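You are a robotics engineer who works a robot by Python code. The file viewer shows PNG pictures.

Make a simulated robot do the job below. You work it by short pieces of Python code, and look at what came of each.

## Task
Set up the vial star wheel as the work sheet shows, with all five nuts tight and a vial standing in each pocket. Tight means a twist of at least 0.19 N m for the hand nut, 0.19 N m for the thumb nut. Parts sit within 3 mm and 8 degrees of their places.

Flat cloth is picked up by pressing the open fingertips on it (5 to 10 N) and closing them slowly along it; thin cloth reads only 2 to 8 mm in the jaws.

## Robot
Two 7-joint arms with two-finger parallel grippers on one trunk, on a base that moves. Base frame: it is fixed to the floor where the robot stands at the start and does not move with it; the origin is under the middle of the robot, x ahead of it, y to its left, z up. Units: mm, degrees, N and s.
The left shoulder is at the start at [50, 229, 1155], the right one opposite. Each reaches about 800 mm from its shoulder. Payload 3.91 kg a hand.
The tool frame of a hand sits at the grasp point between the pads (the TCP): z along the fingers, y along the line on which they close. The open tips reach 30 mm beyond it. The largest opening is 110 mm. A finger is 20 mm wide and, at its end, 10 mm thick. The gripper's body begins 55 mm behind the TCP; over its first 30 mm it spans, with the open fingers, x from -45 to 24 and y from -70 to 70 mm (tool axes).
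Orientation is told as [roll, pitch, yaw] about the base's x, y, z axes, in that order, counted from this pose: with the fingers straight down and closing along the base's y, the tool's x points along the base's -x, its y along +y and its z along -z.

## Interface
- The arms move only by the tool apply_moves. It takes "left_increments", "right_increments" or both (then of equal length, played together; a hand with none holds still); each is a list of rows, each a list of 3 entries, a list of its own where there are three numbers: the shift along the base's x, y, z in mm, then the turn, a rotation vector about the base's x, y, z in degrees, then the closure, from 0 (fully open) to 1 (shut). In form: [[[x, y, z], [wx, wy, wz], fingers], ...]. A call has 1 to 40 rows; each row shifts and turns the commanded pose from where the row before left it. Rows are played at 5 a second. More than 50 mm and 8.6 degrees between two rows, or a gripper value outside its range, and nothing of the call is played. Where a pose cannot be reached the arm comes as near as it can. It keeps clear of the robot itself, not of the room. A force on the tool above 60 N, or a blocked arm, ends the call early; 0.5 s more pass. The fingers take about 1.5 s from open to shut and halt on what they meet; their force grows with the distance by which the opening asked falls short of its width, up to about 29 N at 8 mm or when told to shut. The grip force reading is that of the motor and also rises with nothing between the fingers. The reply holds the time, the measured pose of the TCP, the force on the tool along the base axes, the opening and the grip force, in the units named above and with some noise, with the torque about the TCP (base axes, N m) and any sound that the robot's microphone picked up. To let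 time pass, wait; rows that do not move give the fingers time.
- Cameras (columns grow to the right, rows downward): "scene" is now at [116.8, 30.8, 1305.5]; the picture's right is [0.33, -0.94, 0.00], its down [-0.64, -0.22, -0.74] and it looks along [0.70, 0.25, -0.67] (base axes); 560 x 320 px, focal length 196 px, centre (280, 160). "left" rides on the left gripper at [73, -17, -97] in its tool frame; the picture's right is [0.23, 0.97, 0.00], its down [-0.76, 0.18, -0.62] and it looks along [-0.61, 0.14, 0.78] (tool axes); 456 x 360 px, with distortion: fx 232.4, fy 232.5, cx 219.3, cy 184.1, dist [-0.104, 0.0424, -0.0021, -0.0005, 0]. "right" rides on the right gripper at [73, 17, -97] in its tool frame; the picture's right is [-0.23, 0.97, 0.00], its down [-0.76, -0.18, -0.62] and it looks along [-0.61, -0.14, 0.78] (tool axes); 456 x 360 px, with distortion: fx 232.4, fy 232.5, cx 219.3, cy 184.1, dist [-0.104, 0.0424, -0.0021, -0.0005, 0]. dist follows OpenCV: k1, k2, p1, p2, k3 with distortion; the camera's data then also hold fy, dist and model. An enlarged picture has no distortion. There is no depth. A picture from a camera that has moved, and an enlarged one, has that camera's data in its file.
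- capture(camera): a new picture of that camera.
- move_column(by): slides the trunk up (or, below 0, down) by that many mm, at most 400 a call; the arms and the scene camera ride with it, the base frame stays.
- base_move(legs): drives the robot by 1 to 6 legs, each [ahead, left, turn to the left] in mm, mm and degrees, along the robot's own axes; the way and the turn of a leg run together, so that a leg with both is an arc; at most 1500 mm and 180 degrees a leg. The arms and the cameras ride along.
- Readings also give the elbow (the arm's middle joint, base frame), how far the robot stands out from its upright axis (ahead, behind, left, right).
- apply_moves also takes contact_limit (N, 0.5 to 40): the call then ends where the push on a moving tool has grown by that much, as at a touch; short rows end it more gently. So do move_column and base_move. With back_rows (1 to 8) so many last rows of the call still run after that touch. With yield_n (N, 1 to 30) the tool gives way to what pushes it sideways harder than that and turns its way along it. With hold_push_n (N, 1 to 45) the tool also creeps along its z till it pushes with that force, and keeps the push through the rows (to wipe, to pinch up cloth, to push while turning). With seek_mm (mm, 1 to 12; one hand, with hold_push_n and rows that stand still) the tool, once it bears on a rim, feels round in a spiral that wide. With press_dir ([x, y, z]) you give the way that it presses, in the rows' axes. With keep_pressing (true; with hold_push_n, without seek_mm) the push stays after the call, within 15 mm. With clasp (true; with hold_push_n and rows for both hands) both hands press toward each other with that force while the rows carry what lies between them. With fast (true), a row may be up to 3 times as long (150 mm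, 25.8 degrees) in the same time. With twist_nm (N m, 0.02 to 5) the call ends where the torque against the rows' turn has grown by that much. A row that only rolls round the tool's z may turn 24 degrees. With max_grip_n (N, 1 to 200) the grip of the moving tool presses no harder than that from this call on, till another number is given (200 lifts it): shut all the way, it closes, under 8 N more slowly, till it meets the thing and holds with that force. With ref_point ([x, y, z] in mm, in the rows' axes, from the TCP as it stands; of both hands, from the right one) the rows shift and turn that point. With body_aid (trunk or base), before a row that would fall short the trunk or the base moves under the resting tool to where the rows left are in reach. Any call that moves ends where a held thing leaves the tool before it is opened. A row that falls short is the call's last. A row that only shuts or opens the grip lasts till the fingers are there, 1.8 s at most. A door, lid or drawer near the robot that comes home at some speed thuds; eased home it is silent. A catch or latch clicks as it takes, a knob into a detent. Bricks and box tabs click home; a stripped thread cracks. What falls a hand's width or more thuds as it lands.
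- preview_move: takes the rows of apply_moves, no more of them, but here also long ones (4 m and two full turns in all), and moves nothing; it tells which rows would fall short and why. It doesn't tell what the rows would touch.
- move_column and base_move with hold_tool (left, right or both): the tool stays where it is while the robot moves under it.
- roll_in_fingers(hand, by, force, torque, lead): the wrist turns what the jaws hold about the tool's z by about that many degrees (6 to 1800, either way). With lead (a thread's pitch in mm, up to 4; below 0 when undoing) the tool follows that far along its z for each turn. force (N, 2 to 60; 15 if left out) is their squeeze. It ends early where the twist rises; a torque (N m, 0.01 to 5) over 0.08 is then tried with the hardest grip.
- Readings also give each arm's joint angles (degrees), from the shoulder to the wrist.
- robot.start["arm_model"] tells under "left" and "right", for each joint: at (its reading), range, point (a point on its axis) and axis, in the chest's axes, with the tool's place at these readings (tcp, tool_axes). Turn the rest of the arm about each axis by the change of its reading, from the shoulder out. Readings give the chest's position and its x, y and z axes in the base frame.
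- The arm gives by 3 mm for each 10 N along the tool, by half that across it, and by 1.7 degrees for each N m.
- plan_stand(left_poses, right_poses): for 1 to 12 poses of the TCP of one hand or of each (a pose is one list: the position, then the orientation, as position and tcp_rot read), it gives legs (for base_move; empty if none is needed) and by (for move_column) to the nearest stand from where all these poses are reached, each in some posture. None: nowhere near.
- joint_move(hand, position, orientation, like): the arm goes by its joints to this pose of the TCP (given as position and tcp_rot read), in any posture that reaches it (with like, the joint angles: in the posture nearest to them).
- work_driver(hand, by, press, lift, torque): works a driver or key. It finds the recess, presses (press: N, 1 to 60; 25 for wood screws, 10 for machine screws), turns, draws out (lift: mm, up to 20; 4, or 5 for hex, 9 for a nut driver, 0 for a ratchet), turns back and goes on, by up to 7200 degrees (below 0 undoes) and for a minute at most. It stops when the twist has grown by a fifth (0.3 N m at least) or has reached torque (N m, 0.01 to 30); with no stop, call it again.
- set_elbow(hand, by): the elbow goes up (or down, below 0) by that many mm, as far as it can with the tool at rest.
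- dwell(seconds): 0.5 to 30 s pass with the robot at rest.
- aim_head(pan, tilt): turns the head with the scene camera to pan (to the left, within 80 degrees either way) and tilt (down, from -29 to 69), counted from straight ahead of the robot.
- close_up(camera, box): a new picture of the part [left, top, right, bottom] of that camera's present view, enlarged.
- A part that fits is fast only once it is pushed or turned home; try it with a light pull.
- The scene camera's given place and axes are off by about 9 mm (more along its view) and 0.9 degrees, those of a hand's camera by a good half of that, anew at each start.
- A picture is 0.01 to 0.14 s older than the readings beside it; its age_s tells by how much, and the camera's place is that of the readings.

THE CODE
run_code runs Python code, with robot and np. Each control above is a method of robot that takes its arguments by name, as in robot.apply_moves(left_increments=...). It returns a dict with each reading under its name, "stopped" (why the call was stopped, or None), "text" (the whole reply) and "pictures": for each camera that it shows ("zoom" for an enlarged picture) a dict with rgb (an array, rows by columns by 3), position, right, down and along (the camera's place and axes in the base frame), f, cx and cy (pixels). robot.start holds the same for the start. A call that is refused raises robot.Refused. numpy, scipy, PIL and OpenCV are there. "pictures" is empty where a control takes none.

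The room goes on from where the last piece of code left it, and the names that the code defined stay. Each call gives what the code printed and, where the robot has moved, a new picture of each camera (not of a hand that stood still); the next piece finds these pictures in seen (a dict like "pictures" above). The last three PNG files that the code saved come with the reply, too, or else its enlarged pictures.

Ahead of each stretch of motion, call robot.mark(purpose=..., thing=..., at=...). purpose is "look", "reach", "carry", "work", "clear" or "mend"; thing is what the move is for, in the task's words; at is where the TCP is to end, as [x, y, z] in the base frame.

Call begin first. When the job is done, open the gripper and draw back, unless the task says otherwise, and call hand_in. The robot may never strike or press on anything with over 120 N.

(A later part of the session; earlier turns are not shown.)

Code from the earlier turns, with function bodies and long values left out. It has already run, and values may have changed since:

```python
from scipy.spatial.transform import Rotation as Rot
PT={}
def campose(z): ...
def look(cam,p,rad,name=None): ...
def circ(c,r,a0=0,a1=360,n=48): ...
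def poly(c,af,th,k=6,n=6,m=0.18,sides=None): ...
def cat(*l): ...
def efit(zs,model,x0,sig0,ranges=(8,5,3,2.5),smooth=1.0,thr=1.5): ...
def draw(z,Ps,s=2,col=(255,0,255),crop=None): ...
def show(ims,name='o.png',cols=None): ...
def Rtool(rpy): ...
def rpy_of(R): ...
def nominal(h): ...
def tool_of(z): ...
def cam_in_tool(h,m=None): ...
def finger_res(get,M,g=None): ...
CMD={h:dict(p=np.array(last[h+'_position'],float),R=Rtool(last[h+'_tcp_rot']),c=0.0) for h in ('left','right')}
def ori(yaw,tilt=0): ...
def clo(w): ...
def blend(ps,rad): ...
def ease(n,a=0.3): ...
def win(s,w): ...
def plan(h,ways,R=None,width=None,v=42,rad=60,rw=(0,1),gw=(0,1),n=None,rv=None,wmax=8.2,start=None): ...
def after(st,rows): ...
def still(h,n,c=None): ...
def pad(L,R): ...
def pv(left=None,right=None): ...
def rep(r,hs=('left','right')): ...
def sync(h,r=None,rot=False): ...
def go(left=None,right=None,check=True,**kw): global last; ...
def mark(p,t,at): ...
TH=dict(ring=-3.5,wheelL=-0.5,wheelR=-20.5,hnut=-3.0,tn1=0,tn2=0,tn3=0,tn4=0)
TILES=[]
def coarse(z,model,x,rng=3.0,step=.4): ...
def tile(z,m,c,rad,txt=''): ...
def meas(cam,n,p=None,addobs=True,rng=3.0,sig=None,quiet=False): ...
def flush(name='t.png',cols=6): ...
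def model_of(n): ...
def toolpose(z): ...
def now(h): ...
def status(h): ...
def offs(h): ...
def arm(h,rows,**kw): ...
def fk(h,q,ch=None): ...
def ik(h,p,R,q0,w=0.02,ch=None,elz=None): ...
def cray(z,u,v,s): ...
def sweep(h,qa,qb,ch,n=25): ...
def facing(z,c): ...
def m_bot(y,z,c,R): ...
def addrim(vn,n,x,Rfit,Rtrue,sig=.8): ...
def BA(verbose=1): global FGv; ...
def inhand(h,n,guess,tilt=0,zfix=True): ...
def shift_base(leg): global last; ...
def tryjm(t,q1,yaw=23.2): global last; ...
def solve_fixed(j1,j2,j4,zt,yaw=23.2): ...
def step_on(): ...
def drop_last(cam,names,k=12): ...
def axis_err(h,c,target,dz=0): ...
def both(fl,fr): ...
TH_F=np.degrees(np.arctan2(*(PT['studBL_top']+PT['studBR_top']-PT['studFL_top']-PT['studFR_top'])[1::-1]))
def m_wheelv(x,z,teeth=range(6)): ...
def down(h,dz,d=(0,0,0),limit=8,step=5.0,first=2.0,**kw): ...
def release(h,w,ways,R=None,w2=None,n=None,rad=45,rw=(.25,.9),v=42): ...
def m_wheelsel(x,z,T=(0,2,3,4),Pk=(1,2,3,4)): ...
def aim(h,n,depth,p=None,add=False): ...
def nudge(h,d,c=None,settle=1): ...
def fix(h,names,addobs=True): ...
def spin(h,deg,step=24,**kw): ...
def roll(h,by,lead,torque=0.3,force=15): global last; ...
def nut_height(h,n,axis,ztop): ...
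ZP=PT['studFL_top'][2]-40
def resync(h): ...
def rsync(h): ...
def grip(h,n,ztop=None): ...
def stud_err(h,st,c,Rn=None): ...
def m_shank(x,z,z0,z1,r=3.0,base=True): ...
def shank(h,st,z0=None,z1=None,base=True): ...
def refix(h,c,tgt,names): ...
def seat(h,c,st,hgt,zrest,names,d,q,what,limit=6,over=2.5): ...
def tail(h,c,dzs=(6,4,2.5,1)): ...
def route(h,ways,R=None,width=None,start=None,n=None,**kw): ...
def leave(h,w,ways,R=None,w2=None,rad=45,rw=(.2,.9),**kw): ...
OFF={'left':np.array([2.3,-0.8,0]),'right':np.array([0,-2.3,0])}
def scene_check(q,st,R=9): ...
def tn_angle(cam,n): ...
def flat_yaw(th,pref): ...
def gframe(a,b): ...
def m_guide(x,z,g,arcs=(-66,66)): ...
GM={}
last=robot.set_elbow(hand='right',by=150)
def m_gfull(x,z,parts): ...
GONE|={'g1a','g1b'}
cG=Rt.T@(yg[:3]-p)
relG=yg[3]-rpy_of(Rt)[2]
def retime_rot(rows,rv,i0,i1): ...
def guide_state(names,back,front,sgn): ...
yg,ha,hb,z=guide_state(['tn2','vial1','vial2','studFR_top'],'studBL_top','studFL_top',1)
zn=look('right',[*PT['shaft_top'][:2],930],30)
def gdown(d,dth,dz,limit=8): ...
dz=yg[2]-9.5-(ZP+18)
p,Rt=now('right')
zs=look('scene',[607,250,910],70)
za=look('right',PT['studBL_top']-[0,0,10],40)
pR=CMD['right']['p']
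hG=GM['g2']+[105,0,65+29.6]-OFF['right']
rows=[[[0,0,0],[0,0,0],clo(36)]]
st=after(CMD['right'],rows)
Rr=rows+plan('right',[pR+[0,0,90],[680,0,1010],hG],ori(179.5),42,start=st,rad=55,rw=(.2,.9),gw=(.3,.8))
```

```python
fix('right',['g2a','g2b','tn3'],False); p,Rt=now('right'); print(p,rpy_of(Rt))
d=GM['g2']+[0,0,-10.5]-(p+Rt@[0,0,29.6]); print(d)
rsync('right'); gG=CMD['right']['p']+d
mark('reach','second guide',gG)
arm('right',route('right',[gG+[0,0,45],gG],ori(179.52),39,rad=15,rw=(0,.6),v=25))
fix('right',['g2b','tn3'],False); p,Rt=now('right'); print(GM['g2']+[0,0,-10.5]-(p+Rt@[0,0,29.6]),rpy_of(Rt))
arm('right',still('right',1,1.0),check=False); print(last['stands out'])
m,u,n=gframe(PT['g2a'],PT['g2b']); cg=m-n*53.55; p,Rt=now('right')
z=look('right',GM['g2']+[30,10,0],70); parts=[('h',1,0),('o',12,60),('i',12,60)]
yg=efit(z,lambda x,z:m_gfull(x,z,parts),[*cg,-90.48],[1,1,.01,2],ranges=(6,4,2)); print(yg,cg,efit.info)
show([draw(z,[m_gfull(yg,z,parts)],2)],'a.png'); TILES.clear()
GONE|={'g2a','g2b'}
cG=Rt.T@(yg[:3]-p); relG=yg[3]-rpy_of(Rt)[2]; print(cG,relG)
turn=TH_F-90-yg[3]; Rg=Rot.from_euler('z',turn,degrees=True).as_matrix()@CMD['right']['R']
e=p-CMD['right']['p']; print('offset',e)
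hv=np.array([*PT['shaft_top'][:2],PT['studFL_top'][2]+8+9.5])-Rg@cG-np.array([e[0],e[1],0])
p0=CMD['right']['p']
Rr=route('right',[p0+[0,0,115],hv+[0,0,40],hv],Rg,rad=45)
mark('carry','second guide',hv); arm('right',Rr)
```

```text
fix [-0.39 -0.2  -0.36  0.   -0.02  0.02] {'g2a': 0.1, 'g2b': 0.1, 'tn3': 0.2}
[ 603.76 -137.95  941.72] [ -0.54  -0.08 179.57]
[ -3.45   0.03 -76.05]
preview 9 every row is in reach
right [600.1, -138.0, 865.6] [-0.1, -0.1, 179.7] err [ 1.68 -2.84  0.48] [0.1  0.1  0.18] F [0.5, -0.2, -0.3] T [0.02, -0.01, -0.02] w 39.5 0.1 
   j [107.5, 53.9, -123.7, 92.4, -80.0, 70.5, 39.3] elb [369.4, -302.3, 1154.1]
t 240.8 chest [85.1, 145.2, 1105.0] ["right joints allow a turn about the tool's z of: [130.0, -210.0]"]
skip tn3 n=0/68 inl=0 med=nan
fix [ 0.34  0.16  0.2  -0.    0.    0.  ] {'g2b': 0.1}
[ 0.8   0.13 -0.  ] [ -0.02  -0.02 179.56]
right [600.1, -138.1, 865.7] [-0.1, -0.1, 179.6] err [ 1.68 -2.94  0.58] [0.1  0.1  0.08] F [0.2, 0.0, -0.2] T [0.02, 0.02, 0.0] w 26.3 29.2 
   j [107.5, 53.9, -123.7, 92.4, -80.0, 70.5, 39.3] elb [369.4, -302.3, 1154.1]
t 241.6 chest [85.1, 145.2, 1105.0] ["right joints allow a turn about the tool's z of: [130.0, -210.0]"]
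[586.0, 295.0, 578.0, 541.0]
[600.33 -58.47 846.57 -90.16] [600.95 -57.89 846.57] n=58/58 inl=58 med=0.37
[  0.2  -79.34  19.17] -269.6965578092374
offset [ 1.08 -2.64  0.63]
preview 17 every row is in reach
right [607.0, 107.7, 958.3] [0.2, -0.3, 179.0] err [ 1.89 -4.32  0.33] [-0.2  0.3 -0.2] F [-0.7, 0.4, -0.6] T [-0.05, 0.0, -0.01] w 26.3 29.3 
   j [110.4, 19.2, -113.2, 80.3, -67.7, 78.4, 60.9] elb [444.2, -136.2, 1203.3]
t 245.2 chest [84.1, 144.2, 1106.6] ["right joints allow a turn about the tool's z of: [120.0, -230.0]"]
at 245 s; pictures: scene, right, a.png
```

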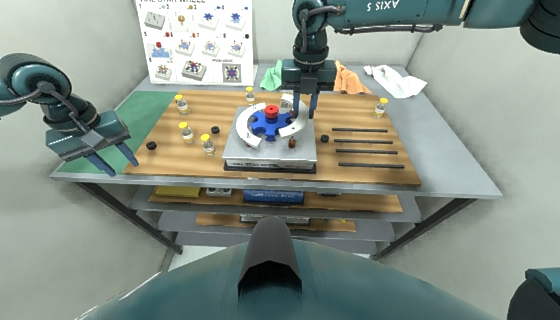

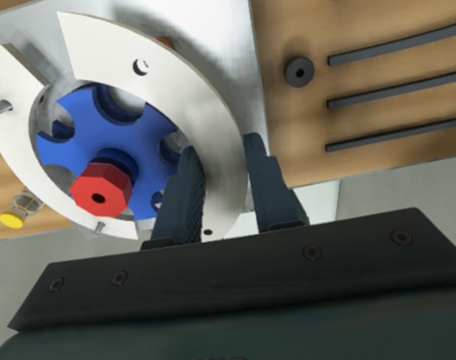

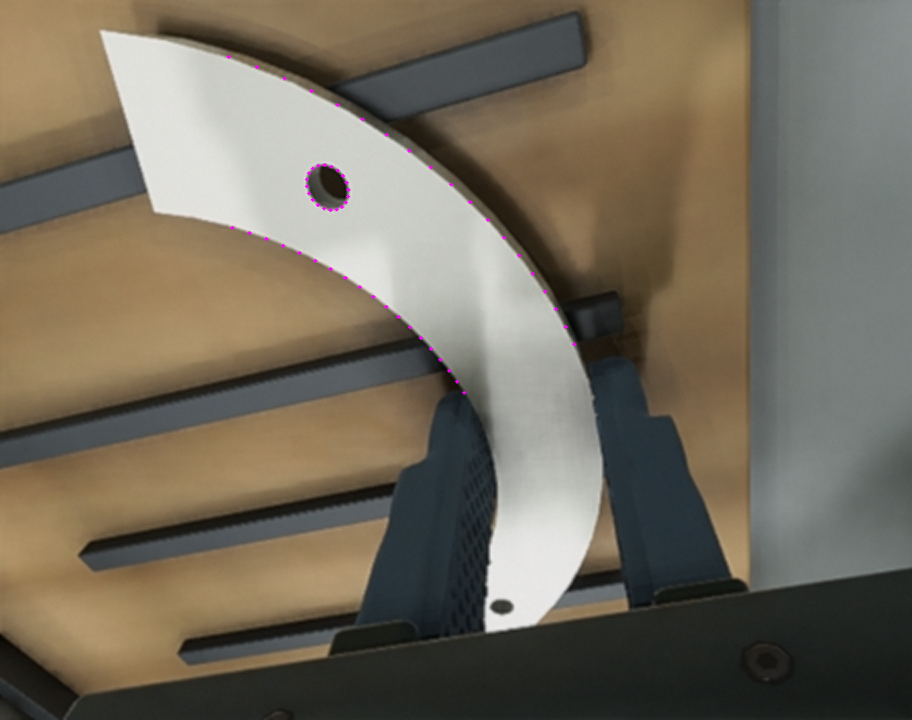

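```python
fix('right',['tn3','studFL_top','vial1','studBL_top'],False); p,Rt=now('right'); c=p+Rt@cG; th=rpy_of(Rt)[2]+relG
Hh=lambda y,s:np.array([y[0]+80*np.cos(np.radians(y[3]+48*s)),y[1]+80*np.sin(np.radians(y[3]+48*s)),y[2]])
yp=np.r_[c,th]; hb,ha=Hh(yp,1),Hh(yp,-1); print('pred',hb,ha)
xb=meas('right','g2b',p=hb,addobs=False); xa=meas('right','g2a',p=ha,addobs=False)
sb=meas('scene','g2b',p=hb,addobs=False); sa=meas('scene','g2a',p=ha,addobs=False)
s1=meas('scene','studFL_top',addobs=False,rng=1.6); s2=meas('scene','tn3',addobs=False)
print('hand: back',PT['studBR_top'][:2]-xb[:2],'front',PT['studFR_top'][:2]-xa[:2])
print('scene: back',PT['studBR_top'][:2]-sb[:2],'front',PT['studFR_top'][:2]-sa[:2]); flush(cols=5)
```

```text
skip studFL_top n=19/24 inl=8 med=1.11
skip studBL_top n=0/24 inl=0 med=nan
fix [-0.81  0.27 -0.75 -0.01 -0.03 -0.  ] {'tn3': 0.0, 'vial1': 0.1}
pred [667.45 133.9  938.94] [548.55 135.19 938.94]
right g2b [667.59 133.86 938.94   3.71] d [ 0.14 -0.04] n=24/24 inl=23 med=0.26
right g2a [548.57 135.09 938.94   3.7 ] d [ 0.02 -0.1 ] n=24/24 inl=24 med=0.11
scene g2b [666.89 133.76 938.94   3.63] d [-0.56 -0.14] n=14/24 inl=14 med=0.07
scene g2a [548.7  135.04 938.94   3.5 ] d [ 0.15 -0.14] n=24/24 inl=24 med=0.11
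scene studFL_top [547.78 241.81 921.29   2.13] d [-0.68 -1.  ] n=20/24 inl=16 med=0.38
scene tn3 [620.3   36.98 847.64  11.98   3.1 ] d [-0.1  -0.03] n=68/68 inl=61 med=0.37
hand: back [-1.08  0.77] front [-1.03  0.56]
scene: back [-0.38  0.87] front [-1.16  0.61]
at 245 s; pictures: t.png
```

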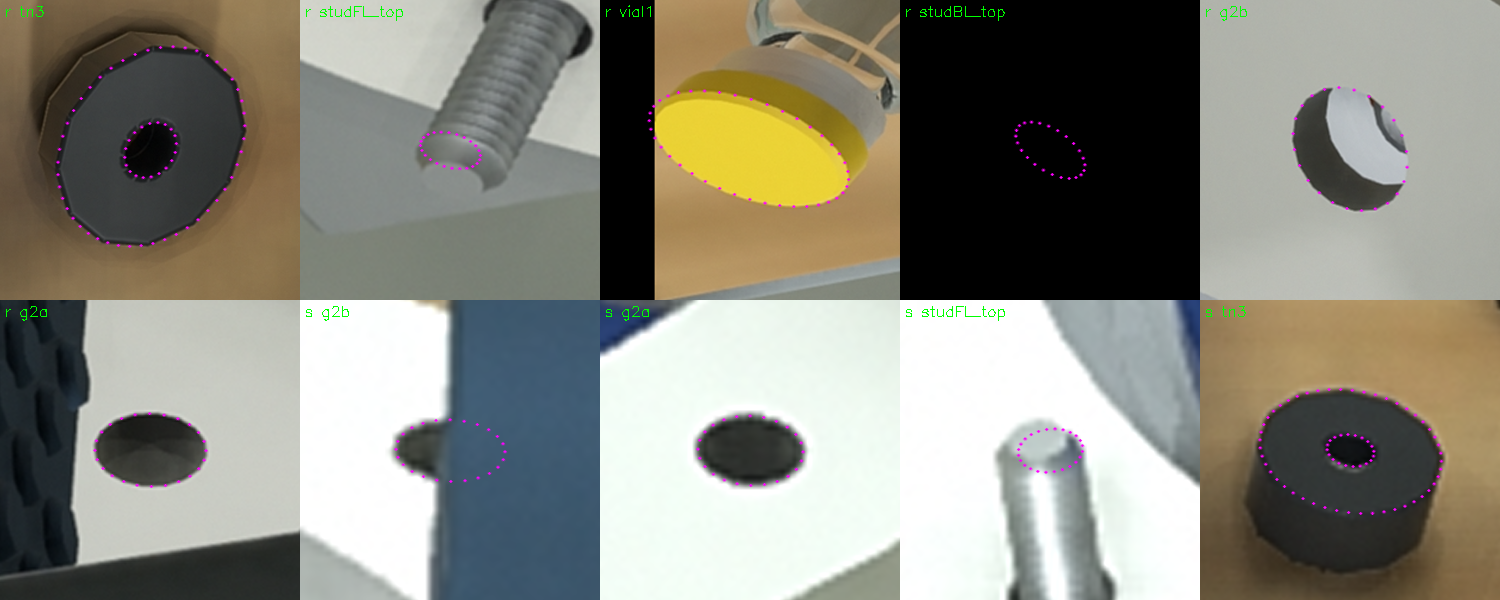

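```python
dz=c[2]-10-(ZP+18)
mark('carry','second guide',CMD['right']['p']+[-1.0,0.6,-dz])
gdown([-1.0,0.6],0.0,dz+3)
fix('right',['tn3','studBR_top'],False); TILES.clear(); p,Rt=now('right'); print('guide top',p+Rt@cG)
zs=look('scene',[607,160,910],70); za=look('right',PT['studBR_top']-[0,0,10],50); show([draw(zs,[],2),draw(za,[],2)],'a.png',1)
```

```text
preview 11 every row is in reach
STOPPED: stopped in row 11 (right hand): the force on the tool changed by as much as was asked; the commanded pose now lies on the row's line, as far along as the tool got
right [606.1, 111.1, 933.5] [0.0, -0.2, 179.1] err [ 1.99 -1.52  8.18] [ 0.   0.2 -0.1] F [-1.5, -1.1, 0.4] T [0.03, -0.06, 0.02] w 26.3 29.0 
   j [108.0, 19.0, -114.1, 81.0, -69.6, 75.8, 61.8] elb [448.5, -136.6, 1191.8]
t 247.9 chest [84.0, 144.2, 1106.5] ["right joints allow a turn about the tool's z of: [120.0, -230.0]", "stopped in row 11 (right hand): the force on the tool changed by as much as was asked; the commanded pose now lies on the row's line, as far along as the tool got"]
went 24.799999999999955 of 32.64286987764774
fix [-0.08 -0.69  0.67  0.02  0.   -0.03] {'tn3': 0.7, 'studBR_top': 0.2}
guide top [607.67 190.19 913.55]
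at 248 s; pictures: scene, right, a.png
```

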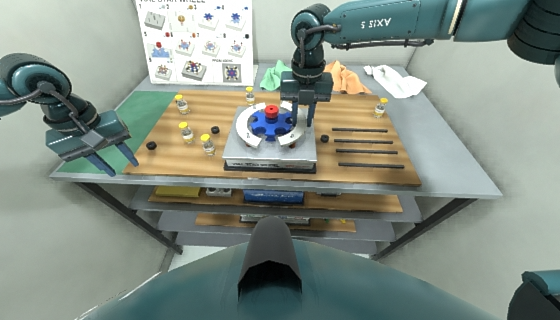

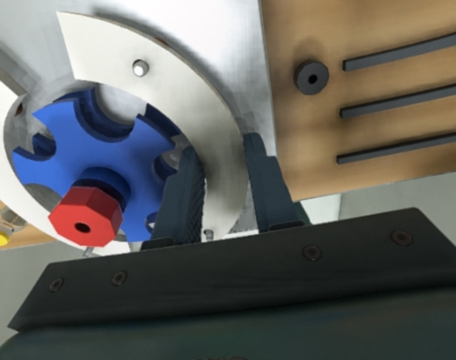

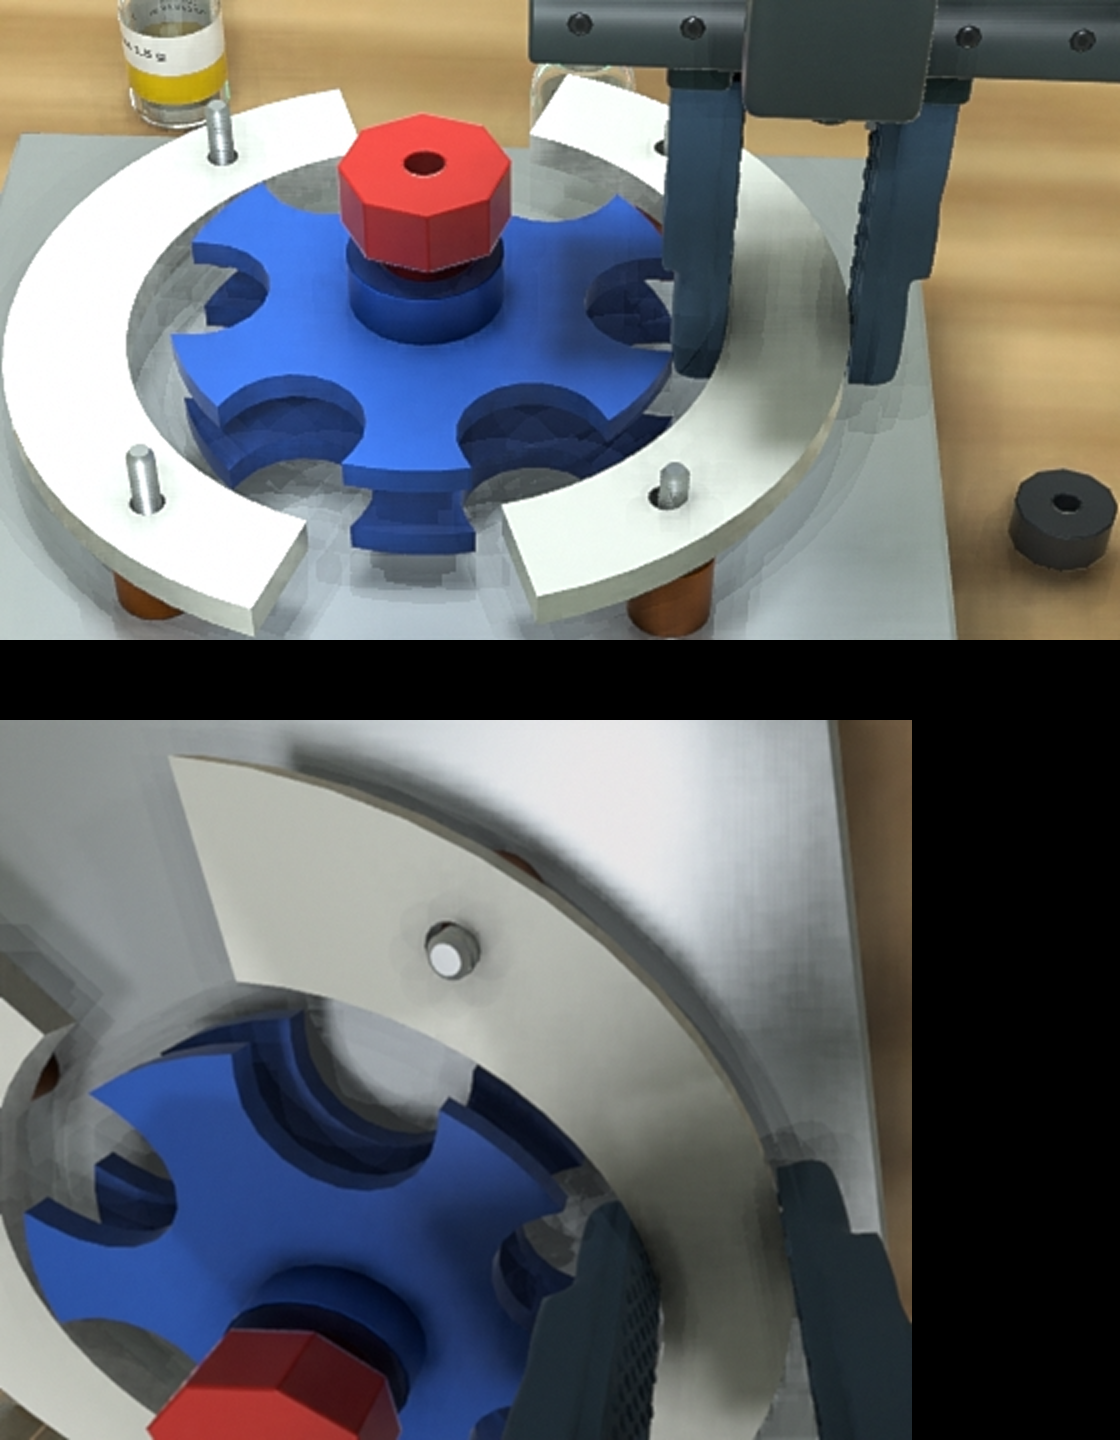

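```python
mark('carry','second guide',CMD['right']['p']+[0,-1.3,-5])
down('right',9,[-0.1,-1.3,0],limit=9,first=0.5)
fix('right',['tn3','studBR_top'],False); TILES.clear(); p,Rt=now('right'); print('guide top',p+Rt@cG)
zs=look('scene',[607,188,910],70)
def guide_top(z,sgn,parts):
    y=efit(z,lambda x,z:m_gfull(x,z,parts),[*PT['shaft_top'][:2],909,TH_F+90*sgn],[.6,.6,4,.3],ranges=(5,3,2)); print('guide',sgn,y,efit.info); return y
pl=[('i',-55,65),('o',-30,65)]; pr=[('i',-65,-20),('o',-65,-20)]
yl=guide_top(zs,1,pl); yr=guide_top(zs,-1,pr)
show([draw(zs,[m_gfull(yl,zs,pl),m_gfull(yr,zs,pr)],3)],'a.png')
```

```text
preview 6 every row is in reach
STOPPED: stopped in row 6 (right hand): the force on the tool changed by as much as was asked; the commanded pose now lies on the row's line, as far along as the tool got
right [605.7, 109.9, 926.1] [0.0, -0.1, 179.1] err [ 1.69 -1.42  1.6 ] [ 0.   0.1 -0.1] F [0.6, 0.3, 1.4] T [0.02, -0.05, 0.0] w 26.3 28.9 
   j [107.5, 19.1, -114.4, 81.2, -70.1, 75.1, 61.9] elb [448.0, -137.4, 1187.3]
t 249.8 chest [84.0, 144.2, 1106.5] ["right joints allow a turn about the tool's z of: [120.0, -230.0]", "stopped in row 6 (right hand): the force on the tool changed by as much as was asked; the commanded pose now lies on the row's line, as far along as the tool got"]
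went 7.4 of 9.0
fix [ 0.15  0.01 -0.05 -0.01 -0.    0.01] {'tn3': 0.2, 'studBR_top': 0.1}
guide top [607.53 188.99 907.26]
guide 1 [608.22 188.86 906.65  89.52] n=86/86 inl=86 med=0.12
guide -1 [608.03 188.93 907.26 -90.48] n=36/36 inl=35 med=0.12
at 250 s; pictures: scene, right, a.png
```

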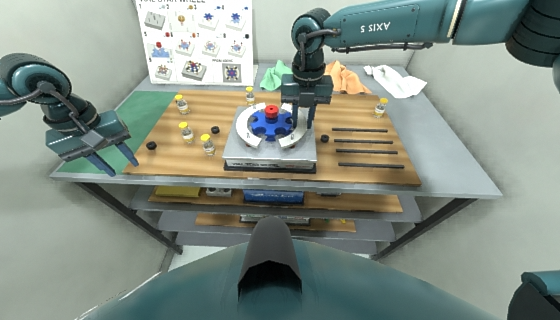

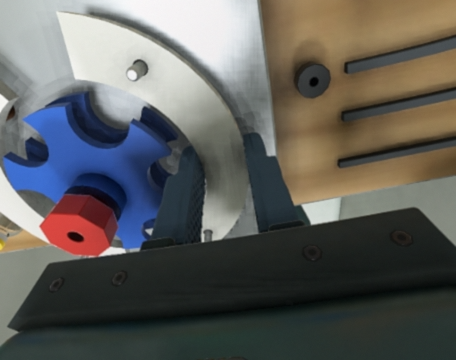

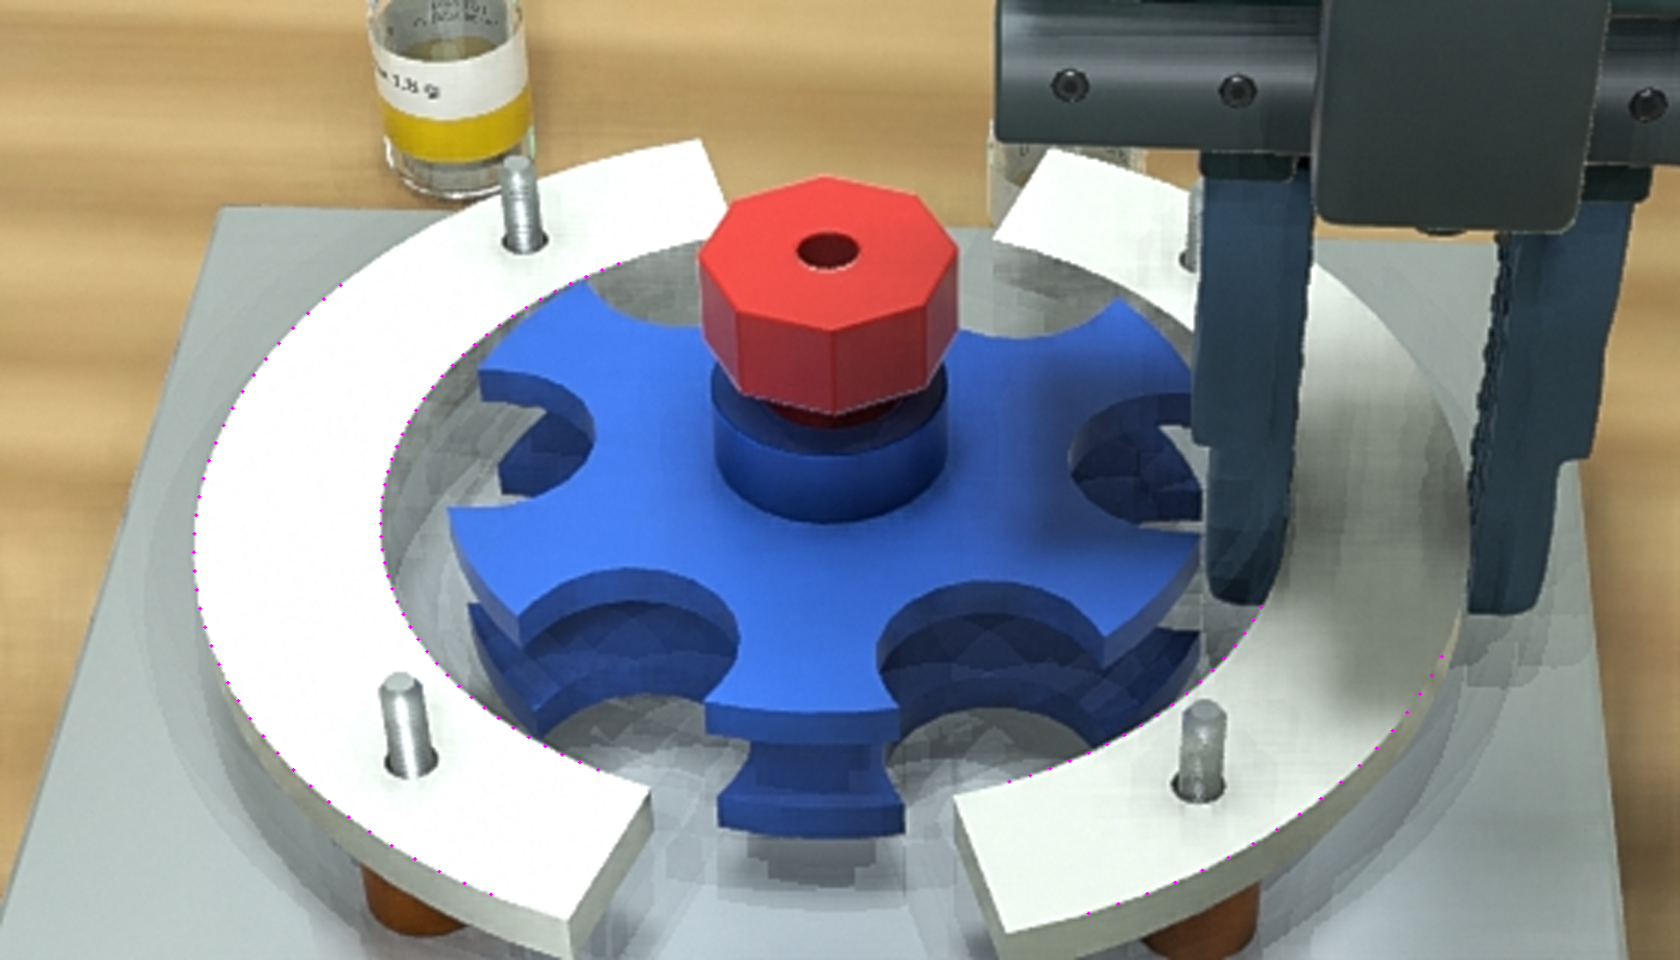

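```python
CMD['right']['R']=Rtool([0,-0.1,179.1]); pR=CMD['right']['p']; OFF['right']=np.array([1.5,-2.3,0])
yw=flat_yaw(TH['tn3'],-110); print(yw)
hT=np.array([*PT['tn3'][:2],PT['tn3'][2]+6+29.6])-OFF['right']
rows=[[[0,0,0],[0,0,0],clo(36)]]; st=after(CMD['right'],rows)
Rr=route('right',[pR+[0,0,42],hT+[0,0,85],hT],None,36,start=st,rad=35,n=15)
Rr=rows+retime_rot(Rr,[0,0.1,yw+360-179.1],4,15)
mark('reach','thumb nut',hT+[0,0,-12.5]); arm('right',Rr)
d,x=aim('right','tn3',6.5); a=tn_angle('right','tn3'); print(a,(last['right_tcp_rot'][2]-a-15+15)%30-15); flush()
```

```text
-107.80568990511999
preview 21 every row is in reach
right [619.9, 36.2, 884.9] [-0.1, -0.2, -107.8] err [ 1.   -3.1   1.66] [-0.01  0.05  0.01] F [-0.1, 0.5, 1.8] T [-0.01, -0.03, 0.0] w 36.5 0.0 
   j [100.1, 30.2, -111.3, 84.0, -79.2, 75.3, -16.2] elb [440.8, -192.7, 1151.5]
t 254.4 chest [84.3, 144.0, 1107.0] ["right joints allow a turn about the tool's z of: [200.0, -150.0]"]
right tn3 [619.33  36.9  847.64  12.23   3.33] d [-1.07 -0.11] n=66/68 inl=45 med=0.51
   shift [  0.81   0.8  -14.35] tool [  -0.22   -0.17 -107.98]
tn3 corner angle 26.29553558419283 af 24.306394198200813 0.21
26.29553558419283 0.9044644158071833
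at 254 s; pictures: scene, right, t.png
```

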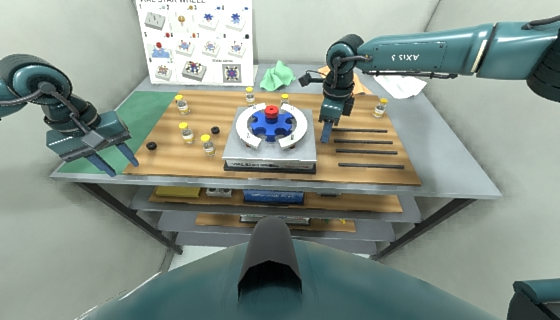

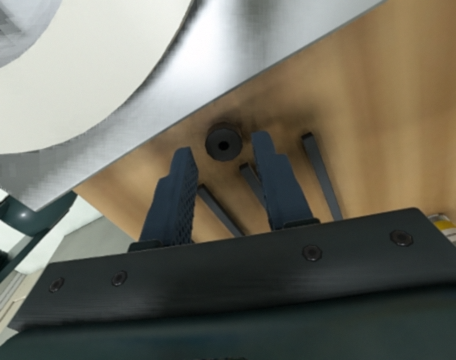

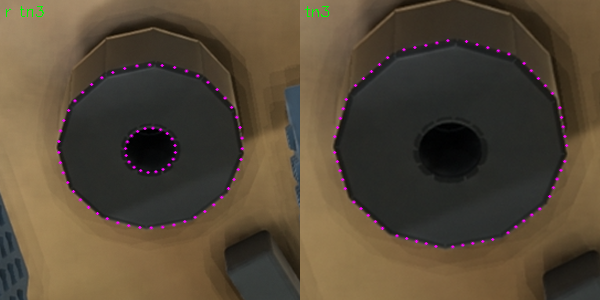

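```python
def intool(h,n,ztop=None,guess=None):
    """top centre of part n in tool axes; the height is the mean of camera pose and reading"""
    ztop=PT[n][2] if ztop is None else ztop; p,Rt=now(h)
    x=meas(h,n,p=None if guess is None else [*guess[:2],ztop],addobs=False,quiet=True); o,_=campose(meas.z)
    dzz=(last[h+'_position'][2]-p[2])/2; P=o+(x[:3]-o)*(o[2]-ztop+dzz)/(o[2]-ztop); c=Rt.T@(P-p)
    print('  ',n,'in tool',c,'size',x[3:],'z reading-camera %.1f'%(2*dzz),efit.info); return c,Rt
def to_grip(h,n,depth):
    c,Rt=intool(h,n); return Rt@(c-[0,0,29.6-depth])
d=to_grip('right','tn3',6.5); print(d)
mark('reach','thumb nut',CMD['right']['p']+d)
arm('right',[[[float(d[0]),float(d[1]),float(d[2]*.45)],[0,0,-0.7],clo(34)],[[0,0,float(d[2]*.35)],[0,0,0],clo(33)],[[0,0,float(d[2]*.2)],[0,0,0],clo(33)],[[0,0,0],[0,0,0],clo(33)]],check=False)
d=to_grip('right','tn3',6.5); print(d); flush()
```

```text
tn3 in tool [ 1.09  0.56 37.35] size [12.23  3.34] z reading-camera -0.2 n=66/68 inl=46 med=0.50
[  0.81   0.84 -14.25]
right [622.9, 36.9, 872.7] [-0.2, -0.2, -108.5] err [ 3.19 -3.24  3.71] [0.02 0.15 0.01] F [-0.8, 0.3, 0.3] T [-0.02, -0.01, 0.01] w 33.1 0.1 
   j [98.7, 29.6, -111.6, 83.0, -79.9, 74.2, -15.9] elb [444.5, -188.8, 1146.0]
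t 255.5 chest [84.3, 144.0, 1107.0] ["right joints allow a turn about the tool's z of: [200.0, -150.0]"]
   tn3 in tool [-0.47 -1.07 24.78] size [12.24  3.33] z reading-camera 0.6 n=68/68 inl=40 med=0.92
[-1.18 -0.11 -1.67]
at 256 s; pictures: scene, right, t.png
```

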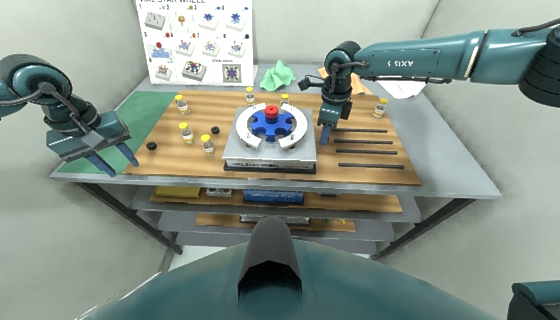

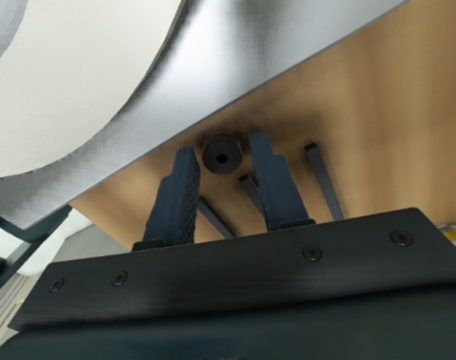

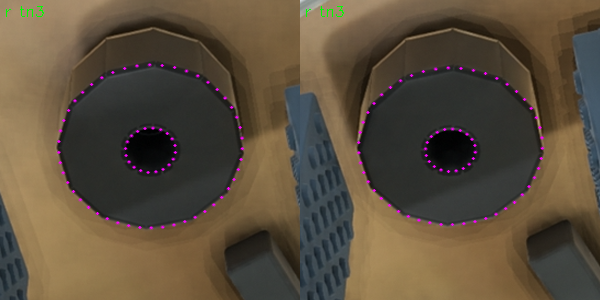

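```python
_mo=model_of
def model_of(n):
    if n.startswith('tn'): return (lambda x,z:cat(poly(x[:3],x[4],x[3],12,n=4,m=.2),circ(x[:3],x[5],n=16))),[TH[n],24.25,3.3],[4,.3,.3],20
    return _mo(n)
TH['tn3']=26.3
mark('reach','thumb nut',CMD['right']['p']+d)
nudge('right',d,clo(32),settle=0)
arm('right',still('right',1,1.0),check=False)
c_t,Rt=intool('right','tn3'); GONE.add('tn3'); flush()
HT=16.2
def carry_nut(h,c,st,yaw,lift,n=None):
    rsync(h); y0=rpy_of(CMD[h]['R'])[2]; p,_=now(h); e=(p+np.array(last[h+'_position']))/2-CMD[h]['p']; e[2]=0; e=(e+OFF[h])/2
    turn=yaw(y0); Rg=ori(y0+turn)
    hv=PT[st]+[0,0,6+HT]-Rg@c-e; p0=CMD[h]['p']
    rows=route(h,[np.r_[p0[:2],lift],np.r_[hv[:2],lift],hv],None,rad=45,n=n); k=len(rows)-5
    rv=Rot.from_matrix(Rg@CMD[h]['R'].T).as_rotvec(degrees=True)
    rows=retime_rot(rows,rv,2,k); print('rows',len(rows),'max turn',max(np.linalg.norm(r[1]) for r in rows),'turn',turn,'e',e)
    return rows,hv
Rr,hv=carry_nut('right',c_t,'studBR_top',lambda y:112,1000,n=18)
mark('carry','thumb nut',hv); arm('right',Rr)
```

```text
right [621.1, 37.5, 870.2] [-0.2, -0.2, -108.5] err [ 2.57 -2.53  2.88] [0.02 0.15 0.01] F [-0.3, 0.0, 1.0] T [0.02, 0.01, -0.01] w 32.1 0.1 
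   j [98.6, 29.6, -111.7, 83.2, -80.1, 74.0, -15.6] elb [443.1, -187.8, 1141.9]
t 256.3 chest [84.2, 144.0, 1107.0] ["right joints allow a turn about the tool's z of: [200.0, -150.0]"]
right [621.1, 37.5, 870.3] [-0.2, -0.2, -108.5] err [ 2.57 -2.53  2.98] [0.02 0.15 0.01] F [0.4, -0.2, 0.6] T [0.02, 0.0, 0.01] w 22.9 29.0 
   j [98.6, 29.6, -111.7, 83.2, -80.1, 74.0, -15.6] elb [443.1, -187.8, 1141.9]
t 256.9 chest [84.2, 144.0, 1107.0] ["right joints allow a turn about the tool's z of: [200.0, -150.0]"]
   tn3 in tool [-0.19  0.05 22.66] size [26.64 24.16  3.24] z reading-camera -0.0 n=60/64 inl=45 med=0.27
rows 23 max turn 8.000031813423691 turn 112 e [ 1.45 -2.44  0.  ]
preview 23 every row is in reach
right [667.2, 133.4, 968.8] [0.2, 0.0, 3.5] err [ 2.33 -3.62  2.65] [0.2  0.01 0.01] F [-0.3, 0.6, 0.9] T [-0.03, 0.0, 0.02] w 22.9 29.1 
   j [99.6, 10.1, -98.5, 56.2, -78.2, 89.6, -132.8] elb [464.1, -86.2, 1158.4]
t 261.6 chest [84.2, 144.0, 1106.8] ["right joints allow a turn about the tool's z of: [310.0, -40.0]"]
at 262 s; pictures: scene, right, t.png
```

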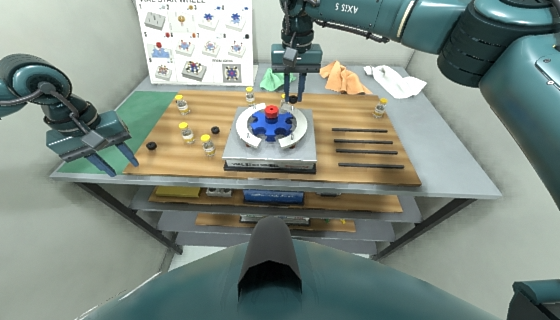

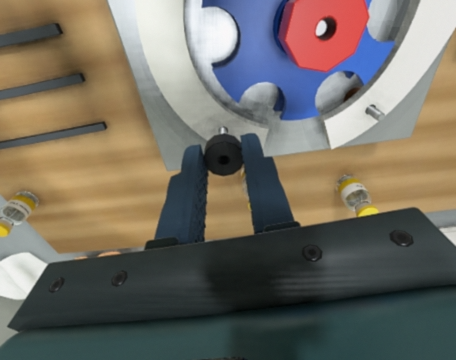

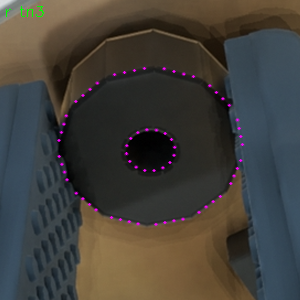

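```python
_mo2=model_of
def model_of(n):
    if n=='cap': return (lambda x,z:cat(poly(x[:3],x[4],x[3],8),circ(x[:3],x[5],n=20))),[TH['cap'],33.0,4.25],[5,.5,.3],28
    return _mo2(n)
TH['cap']=5.15; PT['cap']=np.array([*PT['shaft_top'][:2],949.5])
fix('right',['studBL_top','cap','vial4','vial6'],False)
TH['tn3']=last['right_tcp_rot'][2]+15; c_t2,x=inhand('right','tn3',c_t)
ZG=ZP+26
y=shank('right','studBR_top',z0=ZG+1,z1=ZG+7,base=False)
d,q=axis_err('right',c_t2,PT['studBR_top']); flush(cols=6)
```

```text
skip vial4 n=23/40 inl=21 med=0.13
skip vial6 n=17/40 inl=16 med=0.27
fix [-0.6   0.25  0.88 -0.   -0.02  0.  ] {'studBL_top': 0.1, 'cap': 0.1}
right tn3 [667.51 134.47 945.22  18.72  24.18   3.25] d [0.05 0.03] n=61/64 inl=47 med=0.30
   in tool [-0.25  0.08 22.66]
shank [666.4  134.58   3.01] d [-0.1  -0.05] n=20/24 inl=14 med=0.42
part [667.51 134.47 945.22] target [666.51 134.63 921.29] shift [-1.    0.16] tool rpy [0.14 0.12 3.44]
at 262 s; pictures: t.png
```

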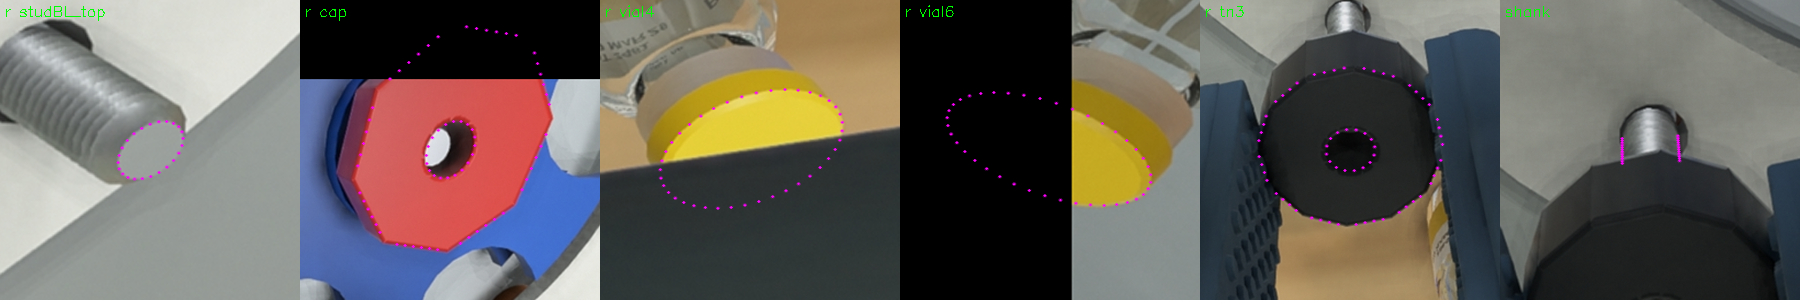

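```python
mark('carry','thumb nut',CMD['right']['p']+d+[0,0,-14])
down('right',q[2]-HT-PT['studBR_top'][2]+12,d,limit=4,step=2.5,first=1.5)
d,q=refix('right',c_t2,PT['studBR_top'],['studBL_top','cap']); print('bottom below tip',PT['studBR_top'][2]-(q[2]-HT))
zs=look('scene',PT['studBR_top'],30); show([draw(zs,[],2)],'a.png')
```

```text
preview 9 every row is in reach
right [666.6, 135.2, 950.5] [0.2, -0.1, 3.5] err [ 2.73 -1.98  4.07] [ 0.21 -0.09  0.01] F [-0.5, 0.8, 3.9] T [0.0, 0.02, 0.01] w 22.8 29.2 
   j [98.1, 10.5, -99.0, 57.3, -79.0, 87.9, -132.2] elb [461.9, -87.3, 1149.6]
t 263.6 chest [83.9, 144.1, 1106.8] ["right joints allow a turn about the tool's z of: [310.0, -40.0]"]
went 18.3 of 19.7
fix [ 0.07 -0.2  -0.56  0.    0.02 -0.  ] {'studBL_top': 0.1, 'cap': 0.3}
part [666.16 135.03 927.54] target [666.51 134.63 921.29] shift [ 0.34 -0.4 ] tool rpy [ 0.14 -0.03  3.35]
bottom below tip 9.948480893673946
at 264 s; pictures: scene, right, a.png
```

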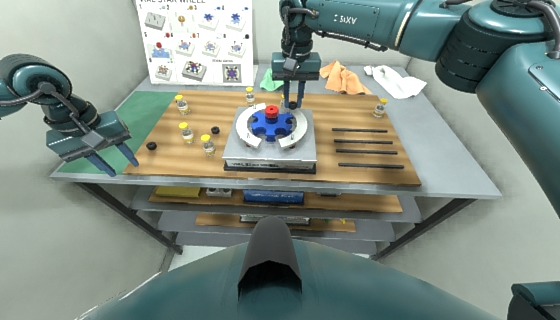

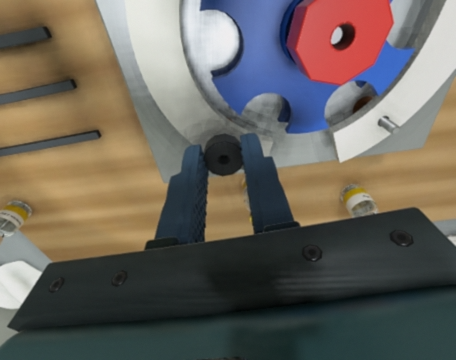

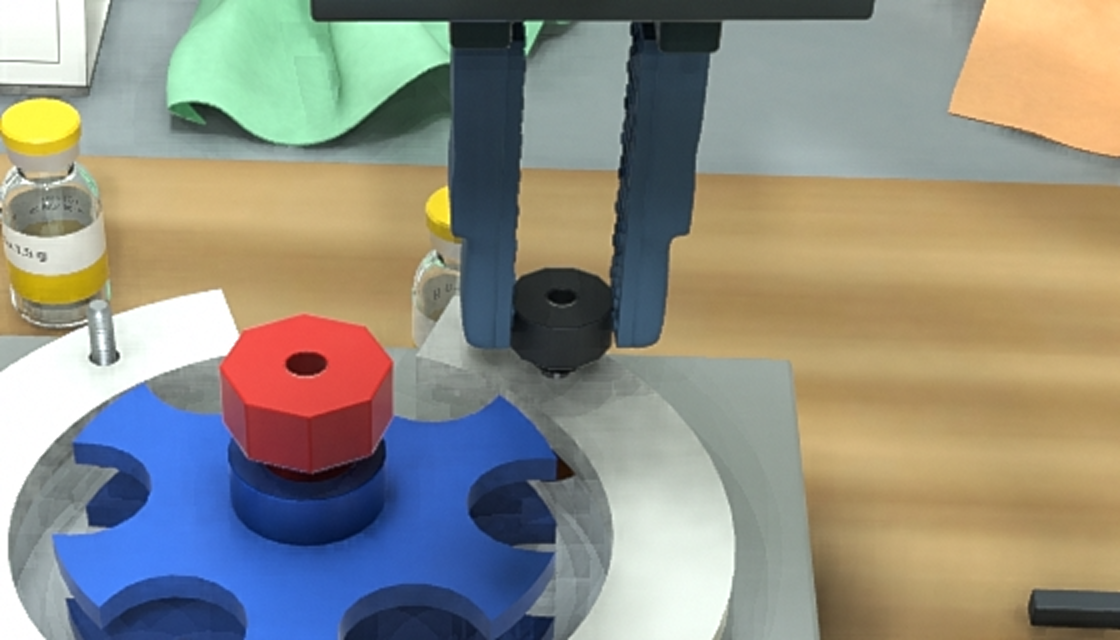

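```python
def screw(h,st,names,n):
    mark('work','thumb nut',CMD[h]['p']+[0,0,-4])
    j7=last[h+'_joint angles'][6]; room=(165-j7) if h=='right' else (j7+165)
    spin(h,min(room,300),hold_push_n=3.5,twist_nm=0.1); CMD[h]['p'][2]=last[h+'_position'][2]
    if last['stopped']: return
    r=roll(h,1800,1.0,torque=0.28)
screw('right','studBR_top',None,'tn3')
zs=look('scene',PT['studBR_top'],30); show([draw(zs,[],2)],'a.png')
```

```text
preview 13 every row is in reach
right [666.5, 135.1, 949.7] [-0.2, 0.0, 66.1] err [ 2.63 -2.08  3.27] [-0.08 -0.18 -0.19] F [3.1, 1.5, 1.6] T [0.04, 0.01, 0.01] w 22.1 28.8 
   j [104.8, 8.6, -113.0, 57.6, -66.6, 81.0, 163.4] elb [453.9, -75.2, 1175.7]
t 267.1 chest [84.4, 144.1, 1106.7] ["right joints allow a turn about the tool's z of: [10.0, -330.0]"]
right [666.8, 134.5, 946.6] [-0.3, -0.8, 75.1] err [ 2.93 -2.68  0.  ] [ 0.7 -0.5 -0. ] F [-0.1, -0.3, -0.8] T [0.0, -0.05, 0.01] w 35.7 0.1 
   j [94.4, 11.3, -92.2, 58.1, -85.5, 90.3, 156.9] elb [465.4, -91.4, 1129.1]
t 328.8 chest [84.3, 144.0, 1106.8] ['fingers rolled: 1070.0', 'strokes: 7']
took 61.69999999999999 [('stopped', None), ('fingers rolled', 1070.0), ('strokes', 7)]
at 329 s; pictures: scene, right, a.png
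```

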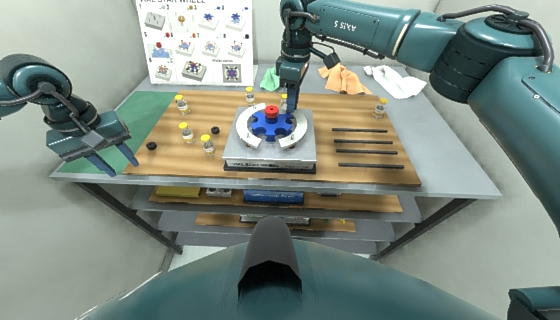

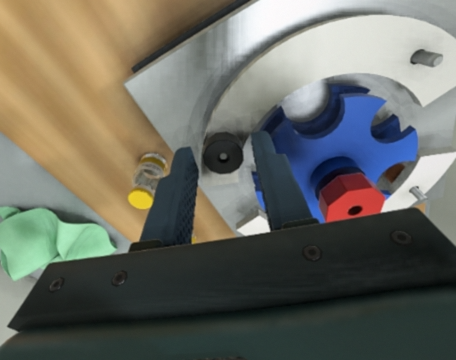

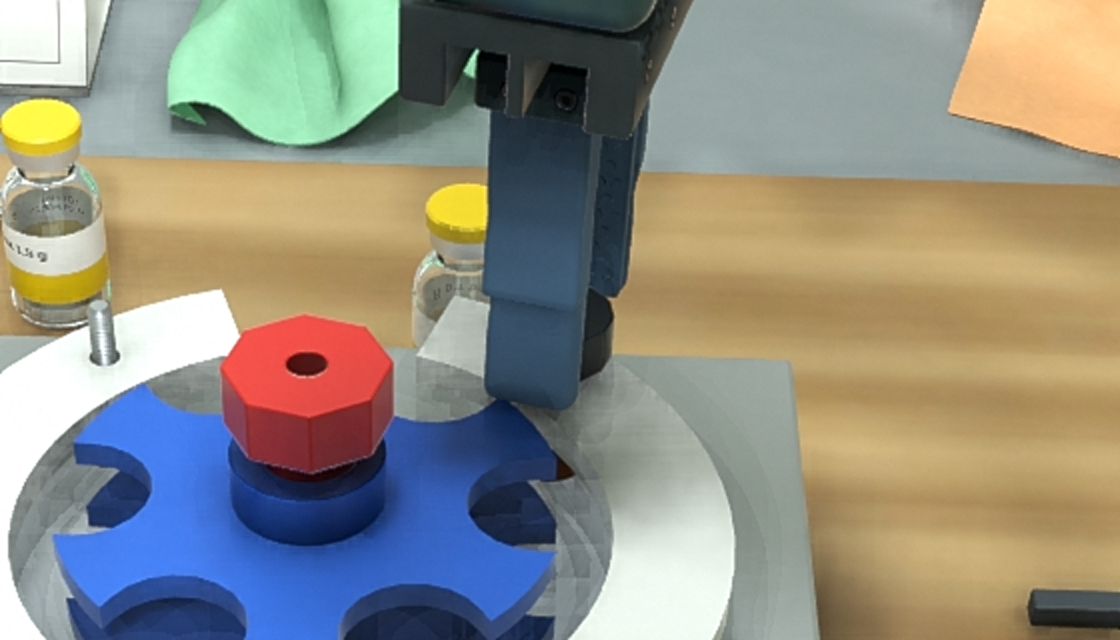

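```python
def nut_height(h,n,axis,ztop):
    model,e0,es,rad=model_of(n); z=look(h,[axis[0],axis[1],ztop],rad*1.3); best=None
    for dz in (-1.5,0,1.5):
        for th in (0,10,20):
            e=list(e0); e[0]=th; s=list(es); s[0]=15
            x=efit(z,model,[axis[0],axis[1],ztop+dz,*e],[.12,.12,3,*s],ranges=(5,3,2.5)); k=int(efit.info.split('inl=')[1].split()[0])
            if best is None or k>best[0]: best=(k,x,efit.info)
    TILES.append(tile(z,model(best[1],z),best[1][:3],rad,n)); print('nut top',best[1],best[2]); return best[1]
fix('right',['studFR_top','vial5','cap'],False); x=nut_height('right','tn3',PT['studBR_top'],923.8); p,Rt=now('right'); print('tips',p+Rt@[0,0,29.6])
mark('work','thumb nut',CMD['right']['p'])
r=roll('right',720,1.0,torque=0.28); flush()
```

```text
fix [ 0.87  1.08 -0.92 -0.02  0.04 -0.04] {'studFR_top': 0.3, 'vial5': 0.5, 'cap': 0.8}
nut top [666.54 134.61 923.14  -6.84  24.31   3.55] n=59/64 inl=54 med=0.28
tips [666.6  134.95 917.44]
STOPPED: the twist at the wrist rose to the torque asked for
right [666.7, 134.2, 946.8] [-0.4, 0.7, -149.2] err [ 2.83 -2.98  0.  ] [ 0.7 -0.4  0. ] F [-0.5, 0.3, -0.1] T [0.01, -0.02, 0.02] w 36.5 0.1 
   j [92.6, 11.3, -88.7, 58.1, -88.7, 92.3, 21.3] elb [463.3, -90.6, 1121.3]
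t 361.5 chest [84.3, 144.0, 1106.8] ['fingers rolled: 220.0', 'strokes: 4', 'stopped: the twist at the wrist rose to the torque asked for']
took 32.69999999999999 [('stopped', 'the twist at the wrist rose to the torque asked for'), ('fingers rolled', 220.0), ('strokes', 4)]
at 362 s; pictures: scene, right, t.png
```

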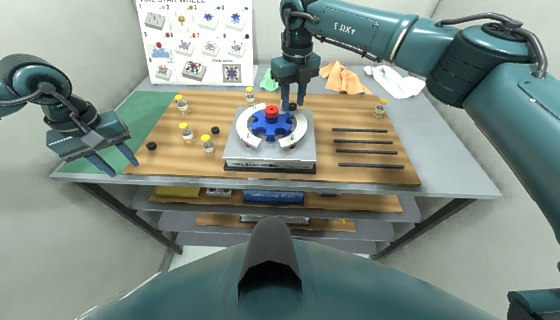

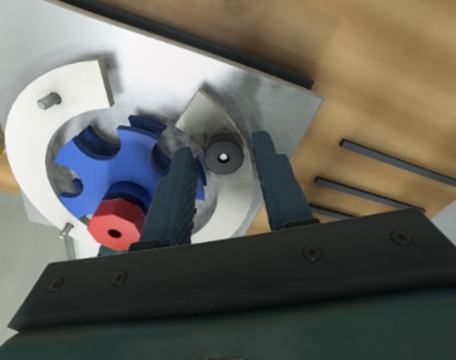

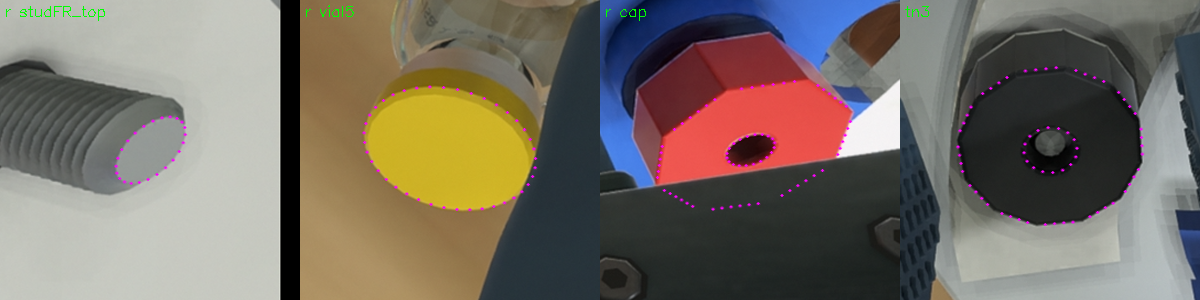

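```python
fix('right',['studBL_top','cap'],False); x=nut_height('right','tn3',PT['studBR_top'],923.2)
rsync('right'); pR=CMD['right']['p']
hV=np.array([PT['vial6'][0]-103,PT['vial6'][1],PT['vial6'][2]+22+29.6])-OFF['right']
Rr=plan('right',[pR+[0,0,50],hV+[0,30,45],hV],ori(-149),36,rad=45,rw=(.2,.8))
rsync('left'); OFF['left']=np.array([2.6,0.8,0])
hT=np.array([*PT['tn1'][:2],PT['tn1'][2]+5+29.6])-OFF['left']
L=route('left',[hT+[-15,0,24],hT],ori(39.6),36,rad=30,v=30)
mark('reach','thumb nut',hT+[0,0,-11.5]); go(L,Rr)
d=to_grip('left','tn1',6.5); print(d); flush()
```

```text
fix [ 0.26 -0.69  0.07  0.01  0.   -0.  ] {'studBL_top': 0.0, 'cap': 0.2}
nut top [666.5  134.67 923.05  22.62  24.45   3.91] n=64/64 inl=58 med=0.32
preview 11 every row is in reach
left [572.1, 528.2, 882.6] [-0.1, 0.2, 39.7] err [3.12 2.42 0.38] [-0.2   0.09  0.1 ] F [0.0, 0.4, 0.9] T [-0.01, 0.01, 0.0] w 36.1 0.0 
   j [84.3, 53.4, -87.6, 82.4, -92.9, 87.4, -116.6] elb [289.3, 630.7, 1090.2]
right [648.9, -153.5, 941.5] [0.1, 0.0, -148.6] err [ 2.19 -2.07 -0.88] [-0.09 -0.05  0.4 ] F [-0.3, -0.5, 0.1] T [0.01, 0.03, 0.03] w 36.5 0.1 
   j [91.2, 52.1, -87.2, 78.0, -90.3, 93.9, -0.3] elb [381.0, -293.4, 1112.8]
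t 364.1 chest [84.3, 144.0, 1106.8] ["left joints allow a turn about the tool's z of: [50.0, -290.0]", "right joints allow a turn about the tool's z of: [170.0, -170.0]"]
   tn1 in tool [ 3.19 -0.59 34.18] size [21.58 23.78  3.25] z reading-camera 1.6 n=62/64 inl=53 med=0.35
[ -2.1   -2.52 -11.07]
at 364 s; pictures: scene, right, left, t.png
```

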